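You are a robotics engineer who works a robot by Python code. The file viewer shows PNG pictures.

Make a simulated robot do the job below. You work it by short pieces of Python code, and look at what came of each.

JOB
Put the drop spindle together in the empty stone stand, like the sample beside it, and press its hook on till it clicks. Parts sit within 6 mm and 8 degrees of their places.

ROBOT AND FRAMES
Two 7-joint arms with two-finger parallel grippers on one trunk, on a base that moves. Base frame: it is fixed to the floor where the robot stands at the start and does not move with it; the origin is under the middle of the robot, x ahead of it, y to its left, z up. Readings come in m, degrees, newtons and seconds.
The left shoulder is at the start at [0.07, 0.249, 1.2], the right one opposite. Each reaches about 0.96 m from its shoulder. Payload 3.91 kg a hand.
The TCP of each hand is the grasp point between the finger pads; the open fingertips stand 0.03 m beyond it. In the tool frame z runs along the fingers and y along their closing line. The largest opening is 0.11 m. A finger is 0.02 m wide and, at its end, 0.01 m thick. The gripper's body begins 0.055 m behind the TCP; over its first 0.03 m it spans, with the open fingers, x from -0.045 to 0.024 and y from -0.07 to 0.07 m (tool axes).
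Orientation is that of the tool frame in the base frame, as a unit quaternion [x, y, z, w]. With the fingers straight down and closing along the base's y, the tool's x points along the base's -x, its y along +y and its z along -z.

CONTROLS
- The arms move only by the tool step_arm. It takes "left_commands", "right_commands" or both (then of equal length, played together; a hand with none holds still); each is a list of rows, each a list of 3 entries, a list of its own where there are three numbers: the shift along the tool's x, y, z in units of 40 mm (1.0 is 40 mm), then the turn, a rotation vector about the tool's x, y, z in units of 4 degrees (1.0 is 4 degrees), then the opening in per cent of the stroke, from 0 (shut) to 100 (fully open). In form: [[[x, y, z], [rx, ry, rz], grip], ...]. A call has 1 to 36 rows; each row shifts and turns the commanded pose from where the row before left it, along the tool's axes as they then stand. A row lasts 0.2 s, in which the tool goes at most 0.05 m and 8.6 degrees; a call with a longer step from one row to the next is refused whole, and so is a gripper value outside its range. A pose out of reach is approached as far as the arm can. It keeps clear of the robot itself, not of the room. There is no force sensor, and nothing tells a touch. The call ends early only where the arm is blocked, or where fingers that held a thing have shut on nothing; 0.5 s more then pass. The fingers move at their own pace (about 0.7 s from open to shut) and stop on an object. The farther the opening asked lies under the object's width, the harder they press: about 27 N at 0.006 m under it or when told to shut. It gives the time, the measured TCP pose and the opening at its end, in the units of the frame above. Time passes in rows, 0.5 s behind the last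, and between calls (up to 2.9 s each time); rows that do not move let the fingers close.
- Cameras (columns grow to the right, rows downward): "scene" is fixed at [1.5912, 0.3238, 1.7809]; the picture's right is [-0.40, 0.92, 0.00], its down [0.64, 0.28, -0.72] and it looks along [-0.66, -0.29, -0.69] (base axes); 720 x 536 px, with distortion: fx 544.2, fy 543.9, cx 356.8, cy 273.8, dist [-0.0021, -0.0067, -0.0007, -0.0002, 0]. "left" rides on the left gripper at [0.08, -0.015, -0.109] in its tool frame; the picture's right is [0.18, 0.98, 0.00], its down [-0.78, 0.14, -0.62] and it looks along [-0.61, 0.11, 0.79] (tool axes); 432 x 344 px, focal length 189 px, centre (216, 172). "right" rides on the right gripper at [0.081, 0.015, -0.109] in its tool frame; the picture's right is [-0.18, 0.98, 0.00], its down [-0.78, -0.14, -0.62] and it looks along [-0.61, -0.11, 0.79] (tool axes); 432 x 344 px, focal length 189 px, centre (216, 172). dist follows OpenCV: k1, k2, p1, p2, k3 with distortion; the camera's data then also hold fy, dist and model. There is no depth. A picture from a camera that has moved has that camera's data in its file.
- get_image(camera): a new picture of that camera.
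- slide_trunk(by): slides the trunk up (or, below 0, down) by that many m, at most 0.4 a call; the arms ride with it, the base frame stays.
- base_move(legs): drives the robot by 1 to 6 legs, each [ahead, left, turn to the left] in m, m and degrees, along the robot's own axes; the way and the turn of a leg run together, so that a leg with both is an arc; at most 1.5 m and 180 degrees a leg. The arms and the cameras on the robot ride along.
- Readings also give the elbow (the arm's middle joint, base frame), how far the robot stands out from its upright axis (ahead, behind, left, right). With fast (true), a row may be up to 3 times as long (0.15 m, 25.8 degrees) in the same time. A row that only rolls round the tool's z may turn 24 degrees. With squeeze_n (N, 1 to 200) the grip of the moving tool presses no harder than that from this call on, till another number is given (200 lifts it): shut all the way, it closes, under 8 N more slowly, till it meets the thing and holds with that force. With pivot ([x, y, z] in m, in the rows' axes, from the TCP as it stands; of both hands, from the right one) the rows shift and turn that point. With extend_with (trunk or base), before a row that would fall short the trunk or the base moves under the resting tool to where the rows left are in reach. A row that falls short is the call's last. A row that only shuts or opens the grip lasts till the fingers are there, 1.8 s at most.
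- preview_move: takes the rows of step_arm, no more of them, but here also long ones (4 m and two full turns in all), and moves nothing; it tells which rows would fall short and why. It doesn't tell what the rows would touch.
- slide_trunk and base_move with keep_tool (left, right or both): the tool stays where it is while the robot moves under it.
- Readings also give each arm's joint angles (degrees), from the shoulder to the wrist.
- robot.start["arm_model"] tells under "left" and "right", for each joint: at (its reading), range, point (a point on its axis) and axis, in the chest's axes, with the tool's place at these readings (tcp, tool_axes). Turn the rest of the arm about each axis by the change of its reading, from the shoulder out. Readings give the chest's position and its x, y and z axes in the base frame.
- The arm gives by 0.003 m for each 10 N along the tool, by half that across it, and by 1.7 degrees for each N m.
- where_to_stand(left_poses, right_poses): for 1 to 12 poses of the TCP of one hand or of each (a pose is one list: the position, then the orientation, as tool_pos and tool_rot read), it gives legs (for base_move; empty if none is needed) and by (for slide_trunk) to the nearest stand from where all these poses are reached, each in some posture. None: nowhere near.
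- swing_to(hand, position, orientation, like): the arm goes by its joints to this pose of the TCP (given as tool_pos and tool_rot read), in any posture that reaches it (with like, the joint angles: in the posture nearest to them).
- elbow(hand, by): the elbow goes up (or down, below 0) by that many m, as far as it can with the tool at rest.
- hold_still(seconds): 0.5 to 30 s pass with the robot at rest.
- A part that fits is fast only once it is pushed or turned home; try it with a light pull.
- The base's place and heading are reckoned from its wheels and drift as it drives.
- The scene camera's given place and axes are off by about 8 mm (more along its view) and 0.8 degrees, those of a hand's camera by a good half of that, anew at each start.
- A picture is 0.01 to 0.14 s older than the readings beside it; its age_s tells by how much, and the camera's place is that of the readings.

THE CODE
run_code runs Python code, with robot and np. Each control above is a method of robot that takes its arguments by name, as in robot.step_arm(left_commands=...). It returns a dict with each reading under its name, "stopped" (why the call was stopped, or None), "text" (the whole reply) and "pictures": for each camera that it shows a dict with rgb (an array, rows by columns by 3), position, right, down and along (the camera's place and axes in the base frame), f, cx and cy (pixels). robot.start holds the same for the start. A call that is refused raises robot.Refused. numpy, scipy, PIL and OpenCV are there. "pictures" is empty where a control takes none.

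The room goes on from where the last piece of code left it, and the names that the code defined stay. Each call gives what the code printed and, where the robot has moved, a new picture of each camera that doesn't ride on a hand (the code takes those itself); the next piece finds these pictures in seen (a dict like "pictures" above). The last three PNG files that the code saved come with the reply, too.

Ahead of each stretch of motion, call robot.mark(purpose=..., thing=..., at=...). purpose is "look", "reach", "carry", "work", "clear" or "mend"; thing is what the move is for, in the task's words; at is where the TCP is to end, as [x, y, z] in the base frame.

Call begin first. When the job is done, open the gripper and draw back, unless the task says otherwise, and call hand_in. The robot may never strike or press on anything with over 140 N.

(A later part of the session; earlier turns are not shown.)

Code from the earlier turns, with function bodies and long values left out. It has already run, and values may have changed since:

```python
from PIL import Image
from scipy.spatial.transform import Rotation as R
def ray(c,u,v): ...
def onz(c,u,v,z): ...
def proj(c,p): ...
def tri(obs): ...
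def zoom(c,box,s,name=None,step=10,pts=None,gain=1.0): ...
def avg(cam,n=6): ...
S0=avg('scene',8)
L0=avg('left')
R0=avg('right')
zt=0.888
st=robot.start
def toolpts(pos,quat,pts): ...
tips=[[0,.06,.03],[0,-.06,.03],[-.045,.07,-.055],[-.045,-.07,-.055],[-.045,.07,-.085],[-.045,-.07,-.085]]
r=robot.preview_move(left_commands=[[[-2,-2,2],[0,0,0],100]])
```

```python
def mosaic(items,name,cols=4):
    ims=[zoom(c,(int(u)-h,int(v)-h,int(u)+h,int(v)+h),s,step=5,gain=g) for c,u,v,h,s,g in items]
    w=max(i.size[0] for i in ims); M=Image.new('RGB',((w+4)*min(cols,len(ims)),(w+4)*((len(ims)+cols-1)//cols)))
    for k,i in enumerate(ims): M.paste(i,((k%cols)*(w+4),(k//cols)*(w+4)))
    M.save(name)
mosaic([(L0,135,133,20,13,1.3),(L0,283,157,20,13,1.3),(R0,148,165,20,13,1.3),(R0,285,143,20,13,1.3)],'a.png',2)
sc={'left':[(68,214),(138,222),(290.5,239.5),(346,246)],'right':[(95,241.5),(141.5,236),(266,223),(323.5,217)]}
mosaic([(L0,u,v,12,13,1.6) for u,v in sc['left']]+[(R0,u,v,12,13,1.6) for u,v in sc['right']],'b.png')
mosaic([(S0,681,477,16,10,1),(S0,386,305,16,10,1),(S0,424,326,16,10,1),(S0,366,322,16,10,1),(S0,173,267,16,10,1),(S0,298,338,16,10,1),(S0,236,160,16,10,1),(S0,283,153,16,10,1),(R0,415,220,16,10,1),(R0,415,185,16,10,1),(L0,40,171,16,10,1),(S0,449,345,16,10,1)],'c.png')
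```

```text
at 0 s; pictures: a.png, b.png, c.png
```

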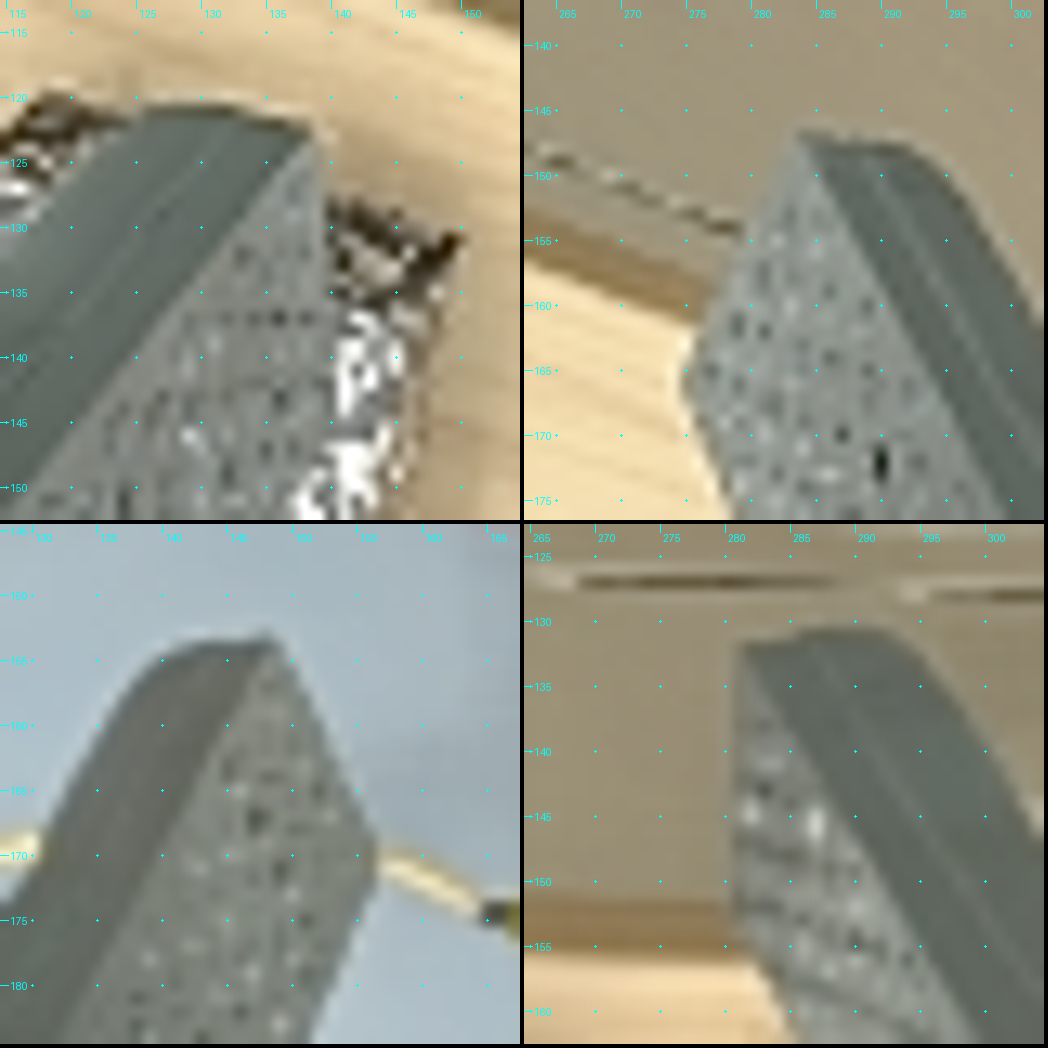

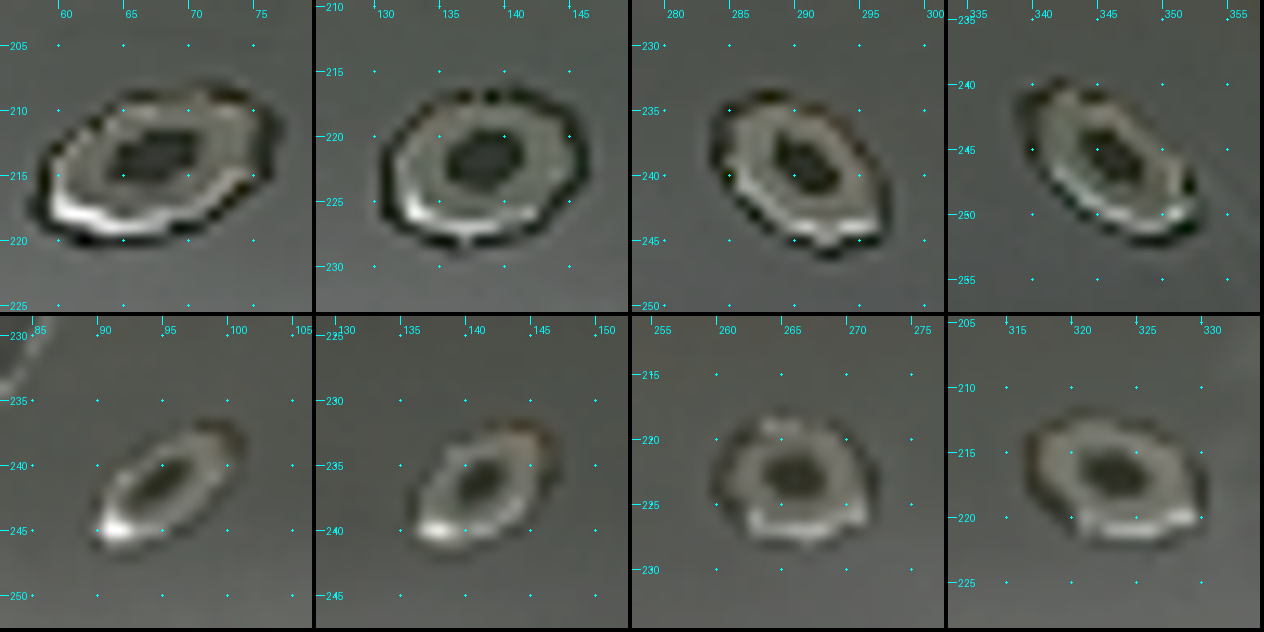

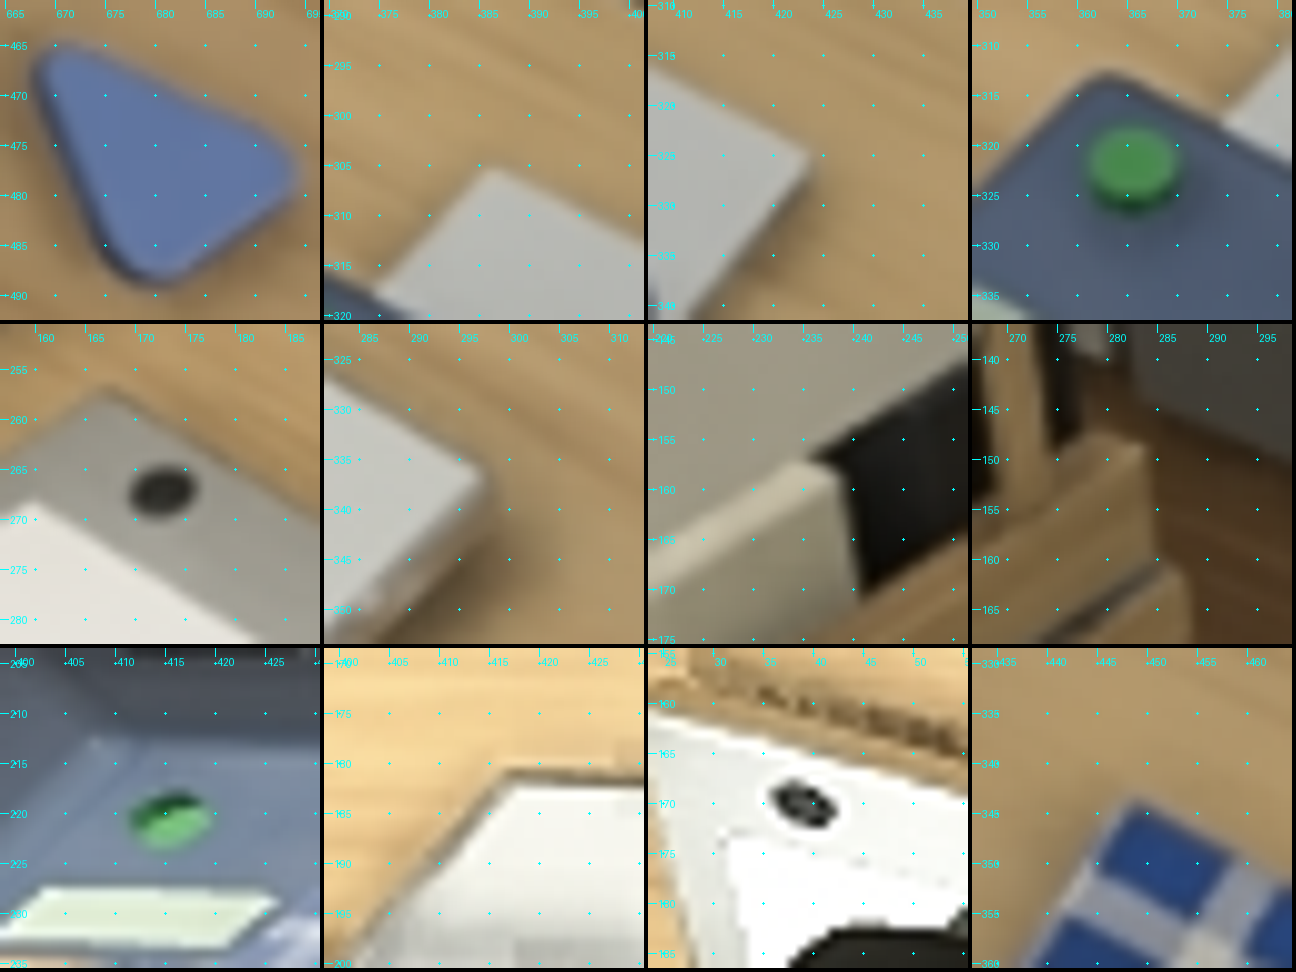

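```python
from scipy.optimize import least_squares
def camR(c):
    M=np.array([c['right'],c['down'],c['along']]).T
    U,_,Vt=np.linalg.svd(M); return U@Vt
def pose(r,h): return np.array(r[h+'_tool_pos'],float),R.from_quat(r[h+'_tool_rot']).as_matrix()
r0=robot.get_image(camera='left'); print(r0['text'])
MOUNT={}
for h,c in (('left',L0),('right',R0)):
    p,Rt=pose(st,h); MOUNT[h]=(Rt.T@(c['position']-p),Rt.T@camR(c)); print(h,MOUNT[h])
S0['cam']='scene';L0['cam']='left';R0['cam']='right'
def corr(c,e):
    Rc=camR(c); d=dict(c); d['position']=c['position']+Rc@e[:3]; R2=Rc@R.from_rotvec(e[3:6]).as_matrix()
    d['right'],d['down'],d['along']=R2.T; return d
def toolcam(h):
    p,M=MOUNT[h]; return dict(position=p,right=M[:,0],down=M[:,1],along=M[:,2],f=188.9,cx=216.,cy=172.,cam=h)
TOOLOBS={'left':dict(tips=[(139.0,122.5),(139.8,144.5),(283.4,146.4),(274.3,165.8)],sc=[(67.4,213.6),(138.5,221.8),(291,239.2),(346.1,245.5)]),
 'right':dict(tips=[(148.5,152.8),(157.2,170.3),(280.8,131.7),(280.3,152.3)],sc=[(94.8,241.2),(141.3,236.2),(266,222.9),(323.4,216.7)])}
def toolres(E,g):
    res=[]
    hw,tz,sx,sz,sa,sb=g
    for h in ('left','right'):
        c=corr(toolcam(h),E[h])
        pts=np.array([[hw,-.055,tz],[-hw,-.055,tz],[hw,.055,tz],[-hw,.055,tz]])
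        res+=list(((proj(c,pts)-TOOLOBS[h]['tips'])/np.array([[.4,.4],[.5,1.2],[.4,.4],[.5,1.]])).ravel())
        pts=np.array([[sx,-sa,sz],[sx,-sb,sz],[sx,sb,sz],[sx,sa,sz]])
        res+=list(((proj(c,pts)-TOOLOBS[h]['sc'])/.2).ravel())
    res+=[(hw-.01)/.0005,(tz-.03)/.0005]
    return res
OBS0={'hole':[(S0,229,229.7),(L0,35.5,125.6),(R0,271,195.4)],
'trayA':[(S0,288,238),(L0,95.6,104.6)],
'rail1':[(S0,243,214.3),(L0,17,80),(R0,262,168)],'rail2':[(S0,265,226),(L0,59,95.5)],
'card1':[(S0,386.2,304.7),(L0,218,164.3),(R0,417,182)],'card2':[(S0,424,324.8),(L0,247.5,174.3)],
'green':[(S0,365.5,321.6),(L0,209.3,205.6),(R0,416,221.5)],'dot':[(S0,172.8,267.3),(L0,39,170.1)],
'chalk':[(S0,680.7,477),(L0,367.7,223.3)],'cloth':[(S0,448.6,343.2),(L0,264,184.5)],
'k1':[(L0,141.5,82),(R0,312,130.5)],'k2':[(L0,157,69.8),(R0,294,110.5)],'k3':[(L0,167.3,62.2),(R0,281.5,96.7)],'k4':[(L0,174.3,56.8),(R0,272.5,87.2)],
'railc':[(S0,283.5,149),(R0,238,50)],'whitebox':[(S0,238,158),(R0,221.5,140)]}
KN=[]
for h,uv in (('right',[(229.5,63.5),(269,71)]),('left',[(383.5,121.5),(437.3,132.5)])):
    pts=toolpts(st[h+'_tool_pos'],st[h+'_tool_rot'],[[0,-.06,.03],[0,.06,.03]])
    KN+=list(zip(pts,uv))
names=list(OBS0)
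def f(x):
    E=dict(scene=x[0:6],left=x[6:12],right=x[12:18]); g=x[18:24]; X=x[24:].reshape(-1,3)
    res=list(E['scene']/np.array([.006,.006,.01,.01,.01,.01]))+list(E['left']/np.array([.003,.003,.005,.006,.006,.006]))+list(E['right']/np.array([.003,.003,.005,.006,.006,.006]))
    res+=toolres(E,g)
    C={c['cam']:corr(c,E[c['cam']]) for c in (S0,L0,R0)}
    for p,uv in KN: res+=list((proj(C['scene'],p)-uv)/.8)
    for n,p in zip(names,X):
        for c,u,v in OBS0[n]: res+=list((proj(C[c['cam']],p)-(u,v))/.4)
    return np.array(res)
x0=np.r_[np.zeros(18),[.01,.03,.024,-.07,.045,.025],np.ravel([tri(OBS0[n])[0] for n in names])]
s=least_squares(f,x0,loss='soft_l1',x_scale=.003)
E=dict(scene=s.x[0:6],left=s.x[6:12],right=s.x[12:18]);G=s.x[18:24]
print(E,G); print(np.round(s.fun,1))
sd=np.sqrt(np.diag(np.linalg.inv(s.jac.T@s.jac))); print(sd[:24])
X0=dict(zip(names,s.x[24:].reshape(-1,3)))
for n in names: print(n,X0[n])
```

```text
taken
left (array([ 0.0814, -0.0139, -0.1098]), array([[ 0.1779, -0.7753, -0.606 ],
       [ 0.984 ,  0.141 ,  0.1085],
       [ 0.0013, -0.6156,  0.788 ]]))
right (array([ 0.0804,  0.0156, -0.1079]), array([[-0.1781, -0.7747, -0.6068],
       [ 0.984 , -0.1403, -0.1098],
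       [-0.0001, -0.6166,  0.7873]]))
{'scene': array([ 0.006 ,  0.005 , -0.0068, -0.0065,  0.0074, -0.002 ]), 'left': array([ 0.0028,  0.0005,  0.0122,  0.0031, -0.002 , -0.0042]), 'right': array([ 0.0005, -0.0022, -0.0024,  0.0069, -0.0008, -0.0029])} [ 0.0097  0.0289  0.0232 -0.0643  0.045   0.0247]
[ 1.   0.8 -0.7 -0.6  0.7 -0.2  0.9  0.2  2.4  0.5 -0.3 -0.7  0.2 -0.7
 -0.5  1.1 -0.1 -0.5  0.5 -0.6  2.   0.7 -0.1  0.5  0.   0.4  0.1  0.2
 -0.1 -0.2 -1.6 -0.2  0.8  0.1  0.9 -0.5 -0.1  0.1  0.   0.1 -0.4  0.1
  0.1  0.1 -0.4  0.2  0.5 -0.3 -0.3  0.  -0.7 -2.1  0.6 -2.6  0.8 -2.1
  0.5 -1.4 -0.6 -1.2  0.   0.5 -0.4 -0.1  0.4 -0.   0.3  0.2 -0.3  0.1
  0.   0.9 -0.7  0.2  0.6 -0.4  0.5  0.4 -0.5  0.1  0.1  0.3 -0.9  0.1
  0.5 -0.3 -0.2  0.   0.3 -0.   0.7 -0.3  0.1  1.  -1.4 -0.3  0.   0.1
 -0.1  0.  -0.2  0.1  0.4  0.1 -0.7  0.1  1.4 -0.  -0.2  0.3  0.1 -0.4
  0.  -0.1 -0.   0.1  0.3 -0.6 -0.1  0.8  0.3 -0.6 -0.1  0.8 -1.   0.1
  0.3 -0.2 -0.3 -0.1  0.2 -0.2]
[0.0055 0.006  0.0061 0.0048 0.0042 0.0027 0.0003 0.0011 0.0011 0.0046
 0.0021 0.0011 0.0003 0.0011 0.0011 0.0042 0.0019 0.0011 0.0003 0.0014
 0.0008 0.0015 0.0006 0.0003]
hole [ 0.7591 -0.3659  0.915 ]
trayA [ 0.6968 -0.2362  0.884 ]
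rail1 [ 0.669  -0.3849  0.8923]
rail2 [ 0.6869 -0.3076  0.8921]
card1 [0.8121 0.0741 0.8849]
card2 [0.833  0.1694 0.8834]
green [0.9239 0.0698 0.9449]
dot [ 0.9138 -0.4238  0.8993]
chalk [0.9819 0.6843 0.8802]
cloth [0.8617 0.2324 0.8846]
k1 [ 0.6753 -0.1822  0.7164]
k2 [ 0.6739 -0.1825  0.5275]
k3 [ 0.6741 -0.1827  0.3347]
k4 [ 0.6742 -0.1835  0.1468]
railc [ 0.3773 -0.4227  0.9178]
whitebox [ 0.5271 -0.4783  0.9592]
at 0 s; pictures: none, as the robot has not moved
```

```python
Sc,Lc,Rc_=corr(S0,E['scene']),corr(L0,E['left']),corr(R0,E['right'])
e1=onz(Lc,0,57.5,.88);e2=onz(Lc,430,220.5,.88); print(e1,e2)
vv=(e2-e1)/np.linalg.norm(e2-e1); uu=np.cross(vv,[0,0,1]); T=np.array([uu,vv,[0,0,1]]); print(T,np.degrees(np.arctan2(uu[1],uu[0])),T@e1)
zt=.884
for n,(u,v,z) in dict(trayA=(288,238,zt),trayB=(241,275.5,zt),trayC=(176,238,zt),trayD=(226,205,zt),
  thin1=(186.5,234.5,zt+.007),thinhole=(206,222.3,zt+.007),thin2=(225.7,211.3,zt+.007),
  thick1=(208.5,221,.915),thickh=(229,229.7,.915),thick2=(250,239.5,.915),
  shaftTop=(190.5,232,.902),bulge=(232,254.5,.902),shafttip=(250,264,.902),cap=(270,241,zt),
  stand=(299,256,.912),st1=(297.5,241.5,.912),st2=(322.5,254,.912),st3=(301.5,272.5,.912),st4=(276,259,.912),
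  post1=(182,213,.918),post2=(272,155,.918),railc=(283.5,149,.918),railend=(20,324,.918),padcorner=(167,257,.899),padc2=(298,336,.899)).items():
    p=onz(Sc,u,v,z); print(n,p,T@p)
for n in ['k1','green','card1','card2']: print(n,T@X0[n])
# sign: intersect rays with planes v=const
def onv(c,u,v,val):
    o,d=ray(c,u,v); return T@(o+d*(val-o@vv)/(d@vv))
for val in (-.335,-.34,-.345,-.35):
    print(val,onv(Sc,139,119,val),onv(Sc,264,57.5,val),onv(Sc,164,200,val),onv(Rc_,264.3,107.5,val),onv(Rc_,245.5,209,val))
```

```text
[ 0.6334 -0.4103  0.88  ] [0.9249 0.9006 0.88  ]
[[ 0.9761 -0.2171  0.    ]
 [ 0.2171  0.9761  0.    ]
 [ 0.      0.      1.    ]] -12.539098575380557 [ 0.7073 -0.263   0.88  ]
trayA [ 0.6966 -0.2367  0.884 ] [ 0.7314 -0.0798  0.884 ]
trayB [ 0.8608 -0.2731  0.884 ] [ 0.8996 -0.0797  0.884 ]
trayC [ 0.8103 -0.4958  0.884 ] [ 0.8986 -0.308   0.884 ]
trayD [ 0.6426 -0.4562  0.884 ] [ 0.7263 -0.3058  0.884 ]
thin1 [ 0.7945 -0.4734  0.891 ] [ 0.8784 -0.2896  0.891 ]
thinhole [ 0.7337 -0.4566  0.891 ] [ 0.8153 -0.2864  0.891 ]
thin2 [ 0.6737 -0.4355  0.891 ] [ 0.7522 -0.2789  0.891 ]
thick1 [ 0.75   -0.4326  0.915 ] [ 0.826  -0.2594  0.915 ]
thickh [ 0.7585 -0.3663  0.915 ] [ 0.8199 -0.1929  0.915 ]
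thick2 [ 0.7698 -0.2991  0.915 ] [ 0.8164 -0.1248  0.915 ]
shaftTop [ 0.7924 -0.4601  0.902 ] [ 0.8734 -0.2771  0.902 ]
bulge [ 0.8224 -0.3192  0.902 ] [ 0.872 -0.133  0.902]
shafttip [ 0.8338 -0.2623  0.902 ] [ 0.8709 -0.075   0.902 ]
cap [ 0.725  -0.2726  0.884 ] [ 0.7669 -0.1087  0.884 ]
stand [ 0.7721 -0.1638  0.912 ] [0.7893 0.0077 0.912 ]
st1 [ 0.727  -0.1915  0.912 ] [ 0.7512 -0.0291  0.912 ]
st2 [ 0.7434 -0.116   0.912 ] [0.7509 0.0482 0.912 ]
st3 [ 0.8198 -0.1325  0.912 ] [0.829  0.0486 0.912 ]
st4 [ 0.8031 -0.2085  0.912 ] [ 0.8292 -0.0292  0.912 ]
post1 [ 0.7527 -0.5106  0.918 ] [ 0.8456 -0.335   0.918 ]
post2 [ 0.4195 -0.4364  0.918 ] [ 0.5042 -0.3349  0.918 ]
railc [ 0.3769 -0.4215  0.918 ] [ 0.4594 -0.3297  0.918 ]
railend [ 1.1953 -0.5921  0.918 ] [ 1.2953 -0.3185  0.918 ]
padcorner [ 0.8897 -0.4588  0.899 ] [ 0.9681 -0.2547  0.899 ]
padc2 [ 0.9801 -0.0586  0.899 ] [0.9694 0.1556 0.899 ]
k1 [ 0.6987 -0.0312  0.7164]
green [0.8867 0.2687 0.9449]
card1 [0.7767 0.2486 0.8849]
card2 [0.7763 0.3462 0.8834]
-0.335 [ 0.8867 -0.335   1.1992] [ 0.4919 -0.335   1.2013] [ 0.8844 -0.335   0.9822] [ 0.473  -0.335   1.1821] [ 0.5777 -0.335   1.1854]
-0.34 [ 0.8838 -0.34    1.1964] [ 0.4869 -0.34    1.1984] [ 0.8814 -0.34    0.9783] [ 0.4668 -0.34    1.2008] [ 0.5571 -0.34    1.2037]
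-0.345 [ 0.8808 -0.345   1.1935] [ 0.482  -0.345   1.1955] [ 0.8784 -0.345   0.9743] [ 0.4606 -0.345   1.2194] [ 0.5365 -0.345   1.2219]
-0.35 [ 0.8778 -0.35    1.1906] [ 0.4771 -0.35    1.1926] [ 0.8754 -0.35    0.9703] [ 0.4545 -0.35    1.2381] [ 0.5159 -0.35    1.2401]
at 0 s; pictures: none, as the robot has not moved
```

```python
AM=st['arm_model']
def fk(h,q):
    m=AM[h]; Rr=np.eye(3); t=np.zeros(3); pts=[];axs=[]
    for i in range(7):
        a=np.array(m['axis'][i]);a=a/np.linalg.norm(a);p=np.array(m['point'][i])
        pts.append(Rr@p+t);axs.append(Rr@a)
        th=np.radians(q[i]-m['at'][i]); K=np.array([[0,-a[2],a[1]],[a[2],0,-a[0]],[-a[1],a[0],0]])
        Ri=np.eye(3)+np.sin(th)*K+(1-np.cos(th))*K@K
        t=Rr@(p-Ri@p)+t; Rr=Rr@Ri
    return Rr@np.array(m['tcp'])+t, Rr@np.array(m['tool_axes']).T, np.array(pts),np.array(axs)
def ik(h,p,Rt,q0,it=60,w=0.0):
    q=np.array(q0,float); rg=np.array(AM[h]['range'])
    for k in range(it):
        pp,RR,pts,axs=fk(h,q)
        e=np.r_[p-pp,R.from_matrix(Rt@RR.T).as_rotvec()*.3]
        J=np.vstack([np.cross(axs,pp-pts).T,axs.T*.3])
        if np.linalg.norm(e)<1e-4: break
        dq=J.T@np.linalg.solve(J@J.T+1e-4*np.eye(6),e)
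        dq*=min(1,.3/np.abs(dq).max())
        q=np.clip(q+np.degrees(dq),rg[:,0],rg[:,1])
    return q,np.linalg.norm(e)
def Rz(a): return R.from_euler('z',a,degrees=True).as_matrix()
def Rx(a): return R.from_euler('x',a,degrees=True).as_matrix()
def Ry(a): return R.from_euler('y',a,degrees=True).as_matrix()
D=np.diag([-1.,1,-1])
def RL(phi): return Rx(-phi)@Rz(90)@D      # table frame
def RR_(psi,roll=0,yaw=0): return Rz(yaw)@Rx(-roll)@Ry(-psi)@D
print(RL(45),RR_(20,5))
cl=corr(toolcam('left'),E['left'])
for uv in [(51,192),(354,226),(387,279),(8,241)]:
    o,d=ray(cl,*uv); print('body',o+d*(.022-o[0])/d[0])
Lp=[('shaft',[.872,-.195,.925],RL(0)),('standup',[.789,.03,1.05],RL(90)),('stand',[.789,.03,1.005],RL(90)),('thick',[.818,-.135,.92],RL(45)),('asm',[.77,-.06,1.05],RL(45)),('top',[.789,.065,1.13],RL(45)),('down',[.789,.065,.97],RL(45))]
Rp=[('thin',[.765,-.275,.915],RR_(20,5)),('asm0',[.63,-.115,1.06],RR_(20)),('asm1',[.72,-.115,1.06],RR_(20)),('cap',[.767,-.109,.917],RR_(0)),('captop',[.789,.008,1.12],RR_(0))]
rng=np.random.default_rng(0)
def explore(bu,bv,hd,dz,h,poses,n=25):
    B=Rz(hd); o=np.array([bu,bv,1.2+dz]); rg=np.array(AM[h]['range'])
    for nme,p,Rt in poses:
        sols=[]
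        for k in range(n):
            q,e=ik(h,B.T@(np.array(p)-o),B.T@Rt,rg[:,0]+rng.random(7)*(rg[:,1]-rg[:,0]))
            if e<1e-3:
                el=B@fk(h,q)[2][3]+o; sols.append((np.min(np.minimum(q-rg[:,0],rg[:,1]-q)),q,el))
        for sg in (-1,1):
            ss=[s for s in sols if s[1][5]*sg>0]
            if ss:
                m,q,el=max(ss,key=lambda s:s[0]); print(h,nme,round(m),np.round(q),np.round(el,2))
explore(.33,.25,-45,.15,'left',Lp);explore(.33,.25,-45,.15,'right',Rp)
```

```text
[[-0.     -1.      0.    ]
 [-0.7071  0.     -0.7071]
 [ 0.7071 -0.     -0.7071]] [[-0.9397  0.      0.342 ]
 [-0.0298  0.9962 -0.0819]
 [-0.3407 -0.0872 -0.9361]]
body [ 0.022  -0.0553 -0.0559]
body [ 0.022   0.0553 -0.054 ]
body [ 0.022   0.0541 -0.074 ]
body [ 0.022  -0.0541 -0.0736]
left shaft 32 [  80.    9. -112.   56.  -85.   65.    2.] [0.87 0.14 1.27]
left standup 23 [ -5.  47. -29. 121. 137.  -3.  79.] [0.76 0.59 1.07]
left standup 23 [ -14.   -0.    9.  121. -101.   55.  -68.] [0.5  0.44 0.96]
left stand 29 [ 40.  61. -91. 115. -95. -34. -35.] [0.89 0.53 1.18]
left stand 29 [-15.  24. -10. 115. -80.  27. -78.] [0.62 0.55 0.99]
left thick 41 [  68.   35. -105.   95.   31.  -27. -131.] [0.93 0.31 1.22]
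left thick 24 [  36.   32.  -60.   95. -140.   45.    9.] [0.85 0.37 1.07]
left asm 18 [  43.   44.  -63.  122.   40.  -58. -154.] [0.89 0.42 1.14]
left asm 22 [  63.   48.  -87.  122. -142.   48.   41.] [0.94 0.4  1.22]
left top 5 [  21.   55.  -28.  139.   55.  -68. -166.] [0.85 0.54 1.13]
left top 5 [ 112.   65. -133.  139. -140.   33.   54.] [0.93 0.51 1.41]
left down 18 [ -9.  -3.   8. 126.  33. -88. 134.] [0.52 0.4  0.95]
left down 18 [ -10.    8.    1.  126. -143.   81.  -36.] [0.57 0.45 0.96]
right thin 46 [ 65.  23. -90.  76.  60. -57.  14.] [ 0.35 -0.31  1.19]
right thin 8 [  68.   23.  -95.   76. -118.   54. -164.] [ 0.35 -0.31  1.21]
right asm0 21 [ 66.  35. -82. 123.  57. -79.  41.] [ 0.27 -0.34  1.22]
right asm0 16 [ 109.   23. -131.  123. -115.   41. -115.] [ 0.36 -0.32  1.46]
right asm1 36 [ 76.  24. -92. 108.  63. -71.  41.] [ 0.36 -0.33  1.27]
right asm1 31 [  72.   24.  -86.  108. -119.   75. -141.] [ 0.35 -0.33  1.24]
right cap 31 [ 63.   8. -89.  76.  65. -81.  25.] [ 0.43 -0.25  1.17]
right cap 19 [  67.    8.  -94.   77. -111.   78. -153.] [ 0.44 -0.25  1.19]
right captop 13 [  73.   -3.  -77.   87.   72. -102.   41.] [ 0.5  -0.21  1.24]
right captop 21 [  89.   -2.  -95.   87.  -91.   85. -137.] [ 0.51 -0.23  1.34]
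at 0 s; pictures: none, as the robot has not moved
```

```python
def signdist(p):
    lo=np.array([.467,-.345,.9]);hi=np.array([.887,-.330,1.2]); return np.linalg.norm(np.maximum(0,np.maximum(lo-p,p-hi)),axis=-1)
def manifold(h,p,Rt,q0,n=14,st_=6):
    q,e=ik(h,p,Rt,q0); out=[]
    if e>1e-3: return out
    out=[q]
    for sg in (1,-1):
        qq=q.copy(); prev=None
        for k in range(n):
            pp,RR,pts,axs=fk(h,qq); J=np.vstack([np.cross(axs,pp-pts).T,axs.T]); nv=np.linalg.svd(J)[2][-1]
            nv=nv*np.sign(nv[2])*sg if prev is None else nv*np.sign(nv@prev)
            prev=nv; q2,e=ik(h,p,Rt,qq+nv*st_*2)
            if e>1e-3 or np.linalg.norm(q2-qq)<4: break
            qq=q2; out.append(qq) if sg>0 else out.insert(0,qq)
    return out
def show(bu,bv,hd,dz,h,p,Rt,q0,every=3):
    B=Rz(hd); o=np.array([bu,bv,1.2+dz])
    for q in manifold(h,B.T@(np.array(p)-o),B.T@Rt,q0)[::every]:
        pts=fk(h,q)[2]@B.T+o; seg=np.linspace(pts[3],pts[5],12)
        print('  ',h,np.round(q),'el',np.round(pts[3],2),'sign',np.round(signdist(seg)[[0,3,6,9,11]],3))
for cfg in [(.33,.38,-45,.1),(.30,.36,-40,.12)]:
    print(cfg)
    show(*cfg,'right',[.765,-.275,.915],RR_(20,5),[65,23,-90,76,60,-57,14])
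    print('shaft');show(*cfg,'left',[.872,-.195,.925],RL(0),[80,9,-112,56,-85,65,2])
    print('stand');show(*cfg,'left',[.779,.025,1.005],Rz(30)@RL(90),[-15,24,-10,115,-80,27,-78])
    print('thick');show(*cfg,'left',[.818,-.135,.92],RL(45),[36,32,-60,95,-140,45,9])
for uv in [(605,275),(475,220),(660,305),(378,183)]: print(T@onz(Sc,*uv,0))
print('sample',T@onz(Sc,588,440,.912))
```

```text
(0.33, 0.38, -45, 0.1)
   right [  96.   12. -146.   61.  132.  -28.  -17.] el [ 0.43 -0.17  1.33] sign [0.209 0.15  0.111 0.087 0.07 ]
   right [  89.   19. -127.   61.  107.  -37.   -7.] el [ 0.39 -0.19  1.29] sign [0.178 0.123 0.1   0.082 0.07 ]
   right [  78.   24. -103.   61.   86.  -49.   -5.] el [ 0.36 -0.2   1.22] sign [0.17  0.114 0.097 0.081 0.07 ]
   right [ 66.  24. -78.  61.  68. -61.  -9.] el [ 0.34 -0.19  1.16] sign [0.19  0.127 0.104 0.084 0.07 ]
   right [ 54.  19. -52.  61.  50. -72. -16.] el [ 0.35 -0.15  1.09] sign [0.217 0.153 0.121 0.091 0.07 ]
   right [ 46.  10. -28.  61.  31. -81. -26.] el [ 0.37 -0.09  1.04] sign [0.255 0.191 0.146 0.101 0.07 ]
   right [ 43.  -2.  -5.  61.  11. -86. -39.] el [ 0.42 -0.03  1.02] sign [0.304 0.237 0.175 0.112 0.07 ]
   right [ 44. -15.  17.  61. -10. -86. -53.] el [0.47 0.03 1.04] sign [0.357 0.279 0.201 0.123 0.07 ]
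shaft
stand
   left [  -9.  -15.  -11.  114. -164.   20.  -31.] el [0.45 0.47 0.92] sign [0.796 0.721 0.645 0.57  0.52 ]
   left [ -10.  -23.   -5.  114. -148.   24.  -54.] el [0.41 0.43 0.93] sign [0.764 0.696 0.63  0.564 0.52 ]
thick
   left [  95.    7. -141.   77. -164.   10.  106.] el [0.86 0.25 1.32] sign [0.597 0.517 0.445 0.376 0.329]
   left [  92.   10. -135.   77. -147.   12.   83.] el [0.88 0.27 1.3 ] sign [0.609 0.528 0.453 0.379 0.329]
   left [  85.   15. -122.   77. -132.   18.   56.] el [0.89 0.3  1.26] sign [0.633 0.548 0.466 0.384 0.329]
   left [  73.   20. -101.   77. -127.   29.   34.] el [0.9  0.34 1.18] sign [0.668 0.575 0.483 0.391 0.329]
   left [  58.   20.  -77.   77. -131.   41.   16.] el [0.87 0.36 1.1 ] sign [0.694 0.594 0.495 0.396 0.329]
   left [  43.   13.  -53.   77. -140.   52.    0.] el [0.81 0.37 1.02] sign [0.698 0.598 0.497 0.396 0.329]
   left [  33.    1.  -30.   77. -151.   62.  -16.] el [0.72 0.35 0.97] sign [0.677 0.582 0.487 0.393 0.329]
   left [  27.  -14.   -9.   77. -164.   69.  -34.] el [0.63 0.3  0.97] sign [0.634 0.551 0.468 0.385 0.329]
(0.3, 0.36, -40, 0.12)
   right [  95.   15. -147.   63.  127.  -26.  -10.] el [ 0.43 -0.19  1.34] sign [0.2   0.141 0.102 0.083 0.071]
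   right [  88.   22. -128.   63.  103.  -35.   -2.] el [ 0.39 -0.22  1.3 ] sign [0.167 0.111 0.09  0.078 0.071]
   right [  77.   27. -104.   63.   83.  -47.   -1.] el [ 0.36 -0.22  1.24] sign [0.155 0.097 0.086 0.077 0.07 ]
   right [ 64.  27. -78.  63.  66. -59.  -5.] el [ 0.34 -0.21  1.17] sign [0.175 0.111 0.093 0.08  0.07 ]
   right [ 52.  22. -52.  63.  49. -70. -12.] el [ 0.34 -0.17  1.1 ] sign [0.203 0.138 0.111 0.087 0.07 ]
   right [ 44.  12. -28.  63.  31. -79. -23.] el [ 0.36 -0.11  1.05] sign [0.241 0.177 0.137 0.097 0.07 ]
   right [ 40.  -0.  -5.  63.  11. -84. -36.] el [ 0.4  -0.05  1.03] sign [0.291 0.226 0.167 0.109 0.07 ]
   right [ 42. -13.  18.  63.  -9. -84. -50.] el [0.46 0.02 1.04] sign [0.345 0.27  0.195 0.12  0.07 ]
shaft
stand
   left [  -5.   -7.  -16.  109. -164.   17.  -23.] el [0.47 0.48 0.92] sign [0.81  0.731 0.651 0.572 0.52 ]
   left [  -7.  -15.  -10.  109. -147.   21.  -48.] el [0.43 0.45 0.93] sign [0.778 0.707 0.636 0.566 0.52 ]
thick
   left [  91.    4. -140.   70. -161.    4.   98.] el [0.83 0.26 1.31] sign [0.605 0.524 0.45  0.378 0.329]
   left [  89.    6. -136.   70. -137.    6.   71.] el [0.84 0.28 1.3 ] sign [0.614 0.531 0.455 0.379 0.329]
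   left [  85.   10. -126.   70. -119.   11.   44.] el [0.85 0.3  1.27] sign [0.632 0.547 0.465 0.384 0.329]
   left [  73.   15. -105.   70. -117.   23.   23.] el [0.85 0.34 1.2 ] sign [0.667 0.575 0.483 0.391 0.329]
   left [  59.   16.  -80.   70. -124.   36.    7.] el [0.83 0.36 1.12] sign [0.694 0.594 0.495 0.396 0.329]
   left [  45.   10.  -55.   70. -134.   48.   -7.] el [0.77 0.37 1.05] sign [0.697 0.597 0.496 0.396 0.329]
   left [  35.   -1.  -32.   70. -147.   59.  -23.] el [0.69 0.34 1.  ] sign [0.673 0.579 0.486 0.392 0.329]
   left [  29.  -15.   -9.   70. -162.   66.  -39.] el [0.6  0.3  0.99] sign [0.626 0.545 0.464 0.383 0.329]
[-0.6887  0.5596  0.    ]
[-0.6995 -0.1253 -0.    ]
[-0.6418  0.8205  0.    ]
[-0.6762 -0.7234  0.    ]
sample [0.8577 0.7249 0.912 ]
at 0 s; pictures: none, as the robot has not moved
```

```python
tgt=(T.T@[.345,.38,0])[:2]; th=np.radians(-42.3)
V=np.array([[np.sin(th)/th,-(1-np.cos(th))/th],[(1-np.cos(th))/th,np.sin(th)/th]])
leg=np.linalg.solve(V,tgt); print(leg)
endL=np.r_[tgt,.14]+Rz(-42.3)@np.array(st['left_tool_pos'])
robot.mark(purpose='reach',thing='drop spindle parts on the tray',at=[float(x) for x in endL])
r=robot.slide_trunk(by=0.14); print(r['text'])
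if r['right_tool_pos'][2]>1.3:
    r=robot.base_move(legs=[[float(leg[0]),float(leg[1]),-42.3]]); print(r['text'])
last=r
def snap(cam,n=4):
    c=avg(cam,n); c['cam']=cam
    if cam!='scene': c['tool']=pose(last,cam)
    c['poses']={h:pose(last,h) for h in ('left','right')}
    return c
L1,R1,S1=snap('left'),snap('right'),snap('scene')
Image.fromarray(np.hstack([L1['rgb'],R1['rgb']])).resize((1728,688),Image.LANCZOS).save('c.png')
for c in (L1,R1):
    p,Rt=c['tool']; print(Rt.T@(c['position']-p),Rt.T@camR(c))
print(S1['position'],S1['along'])
```

```text
[0.2908 0.4372]
t: 2.3
left_tool_pos: [0.5786, 0.026, 1.3643]
left_tool_rot: [0.0, 1.0, 0.003, -0.001]
left_gripper_width: 0.11
left_joint angles: [97.4, 16.1, -67.2, 86.1, 95.8, -115.3, 72.8]
left_elbow: [0.4558, 0.3416, 1.3982]
right_tool_pos: [0.4221, -0.469, 1.3491]
right_tool_rot: [0.002, 1.0, 0.001, 0.0]
right_gripper_width: 0.11
right_joint angles: [3.1, 113.5, 12.7, 113.7, 117.9, -94.1, 26.8]
right_elbow: [0.0786, -0.6186, 1.5059]
trunk travel left (down, up): [-0.775, 0.165]
robot x, y, heading: [-0.001, -0.0027, -0.3]
stands out: [0.629, 0.29, 0.421, 0.702]
chest position: [0.0051, -0.0027, 1.3399]
chest axes: [[1.0, -0.0019, -0.0037], [0.002, 1.0, 0.0017], [0.0037, -0.0017, 1.0]]
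t: 5.2
left_tool_pos: [0.8669, -0.0803, 1.3653]
left_tool_rot: [0.368, 0.93, 0.001, -0.001]
left_gripper_width: 0.11
left_joint angles: [97.5, 16.1, -67.1, 86.3, 96.0, -115.3, 73.0]
left_elbow: [0.9935, 0.2305, 1.3981]
right_tool_pos: [0.4137, -0.3336, 1.3491]
right_tool_rot: [0.37, 0.929, 0.001, 0.0]
right_gripper_width: 0.11
right_joint angles: [3.6, 113.2, 12.5, 113.8, 117.8, -94.3, 26.8]
right_elbow: [0.0584, -0.2088, 1.5026]
trunk travel left (down, up): [-0.776, 0.164]
robot x, y, heading: [0.428, 0.2941, -43.1]
stands out: [0.629, 0.29, 0.424, 0.699]
chest position: [0.4299, 0.2905, 1.3397]
chest axes: [[0.7268, -0.6868, -0.0048], [0.6868, 0.7268, -0.0003], [0.0037, -0.0031, 1.0]]
[ 0.081  -0.0139 -0.11  ] [[ 0.1758 -0.7758 -0.606 ]
 [ 0.9844  0.1376  0.1094]
 [-0.0015 -0.6158  0.7879]]
[ 0.0797  0.0139 -0.1094] [[-0.1785 -0.7752 -0.606 ]
 [ 0.9839 -0.1407 -0.1099]
 [-0.0001 -0.6158  0.7879]]
[1.5912 0.3238 1.7809] [-0.6615 -0.2869 -0.6929]
at 5 s; pictures: scene, c.png
```

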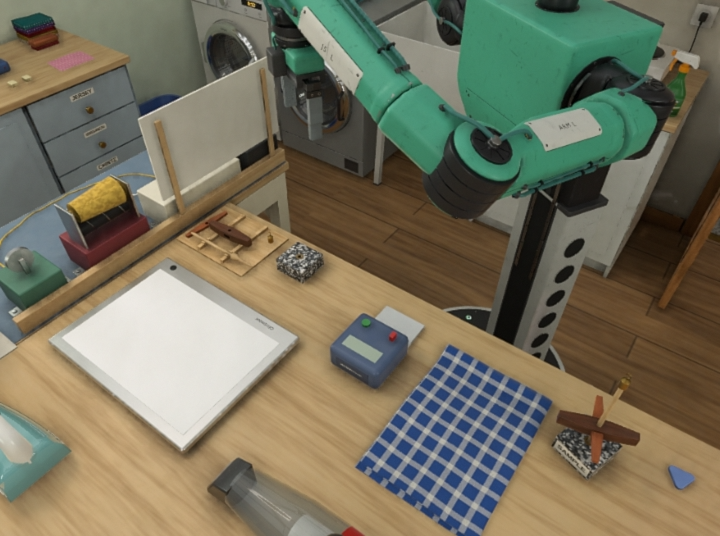

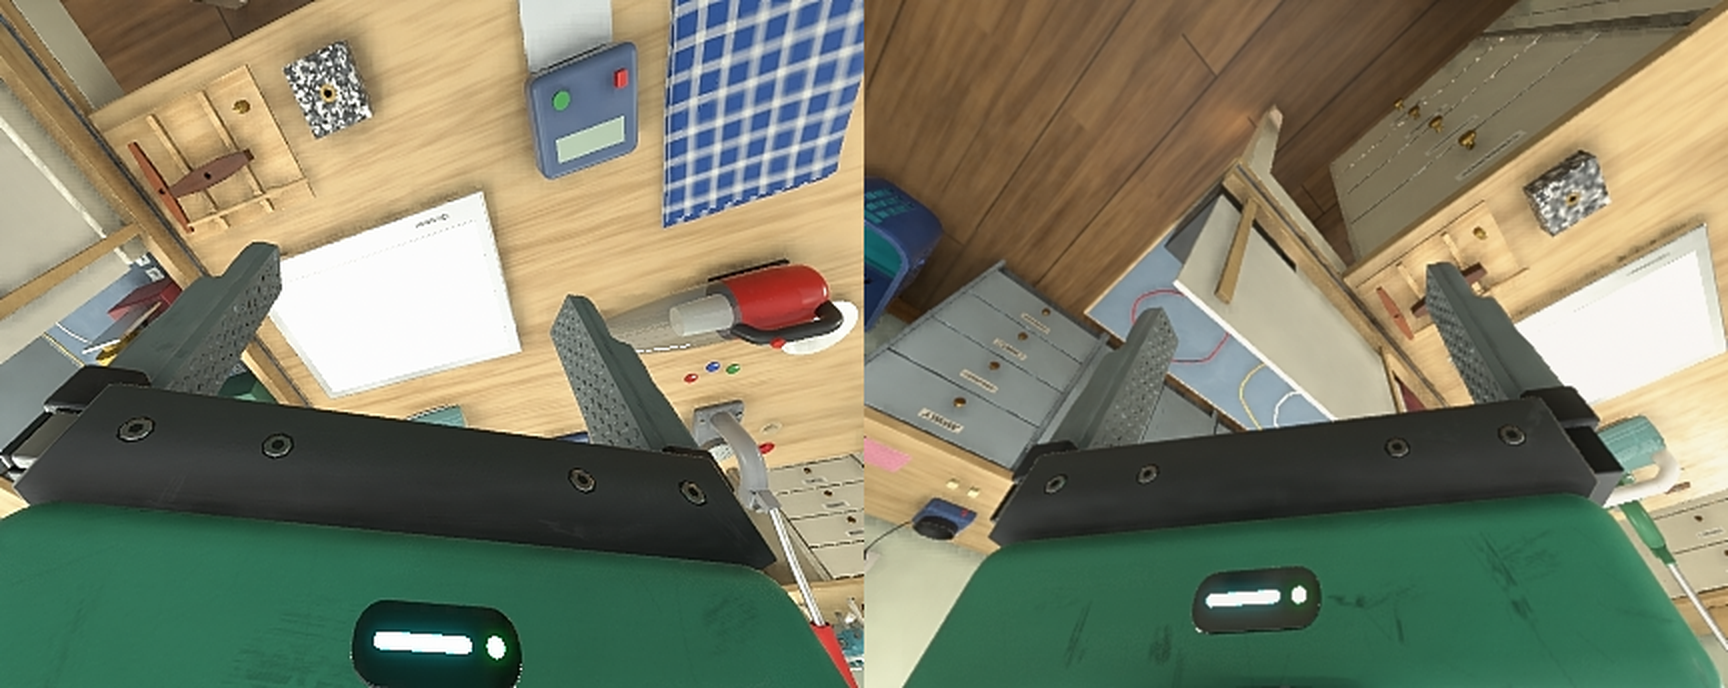

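```python
W=lambda p: T.T@np.array(p,float)
known={n:X0[n] for n in ['hole','trayA','green','card1','k1','k2','k3','k4','railc']}
known.update(stand=W([.7893,.0077,.912]),thinhole=W([.8153,-.2864,.891]),cap=W([.7669,-.1087,.884]),padc2=W([.9694,.1556,.899]),post1=W([.8456,-.335,.918]))
K=np.array(list(known.values()))
zoom(L1,(30,10,200,135),8,'a.png',pts=proj(corr(L1,E['left']),K))
zoom(R1,(230,45,385,185),8,'b.png',pts=proj(corr(R1,E['right']),K))
for n,p in known.items(): print(n,proj(corr(L1,E['left']),p),proj(corr(R1,E['right']),p))
# sample geometry
for n,(u,v,z) in dict(c1=(555.5,434.5,.912),c2=(590,470.5,.912),c3=(621.7,446,.912),b1=(551,446,.88),b2=(586.5,479.5,.88)).items(): print(n,T@onz(Sc,u,v,z))
for z in (.94,.95,.96): print(z,[T@onz(Sc,u,v,z) for u,v in [(558,412.7),(639.3,436),(599,424.3)]],[T@onz(Sc,u,v,z-.007) for u,v in [(599,395.3),(595,460.5)]])
for z in (1.06,1.07,1.08,1.09): print(z,T@onz(Sc,625.3,381,z))
```

```text
hole [106.8895  89.5818] [294.5969 147.153 ]
trayA [125.2221  34.1361] [312.2162 100.4048]
green [282.6288  47.9798] [492.0131  59.8999]
card1 [259.0438  -5.3463] [452.2062  22.6142]
k1 [152.7274  12.9396] [302.0967  69.0916]
k2 [165.5342  15.3037] [285.9214  61.1087]
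k3 [174.3722  17.2329] [274.846   55.7006]
k4 [180.3432  18.6539] [266.8908  51.9808]
railc [-91.1992 -79.1876] [185.7554  89.3247]
stand [165.2211  46.5774] [354.5831  98.5372]
thinhole [83.4776 97.4307] [267.5848 157.8646]
cap [124.3095  54.5585] [308.0008 115.4878]
padc2 [242.6784  94.8736] [423.1688 110.5299]
post1 [ 73.2451 115.8199] [262.1012 174.5114]
c1 [0.8809 0.6746 0.912 ]
c2 [0.9111 0.7466 0.912 ]
c3 [0.8345 0.7765 0.912 ]
b1 [0.8854 0.6767 0.88  ]
b2 [0.9096 0.7499 0.88  ]
0.94 [array([0.8569, 0.6623, 0.94  ]), array([0.819, 0.792, 0.94 ]), array([0.8372, 0.7287, 0.94  ])] [array([0.7726, 0.7098, 0.933 ]), array([0.9029, 0.7457, 0.933 ])]
0.95 [array([0.8644, 0.6624, 0.95  ]), array([0.8269, 0.7906, 0.95  ]), array([0.8449, 0.728 , 0.95  ])] [array([0.781 , 0.7093, 0.943 ]), array([0.9097, 0.7448, 0.943 ])]
0.96 [array([0.8719, 0.6625, 0.96  ]), array([0.8349, 0.7892, 0.96  ]), array([0.8526, 0.7273, 0.96  ])] [array([0.7894, 0.7089, 0.953 ]), array([0.9166, 0.7439, 0.953 ])]
1.06 [0.8282 0.7294 1.06  ]
1.07 [0.8373 0.7286 1.07  ]
1.08 [0.8464 0.7278 1.08  ]
1.09 [0.8556 0.727  1.09  ]
at 5 s; pictures: a.png, b.png
```

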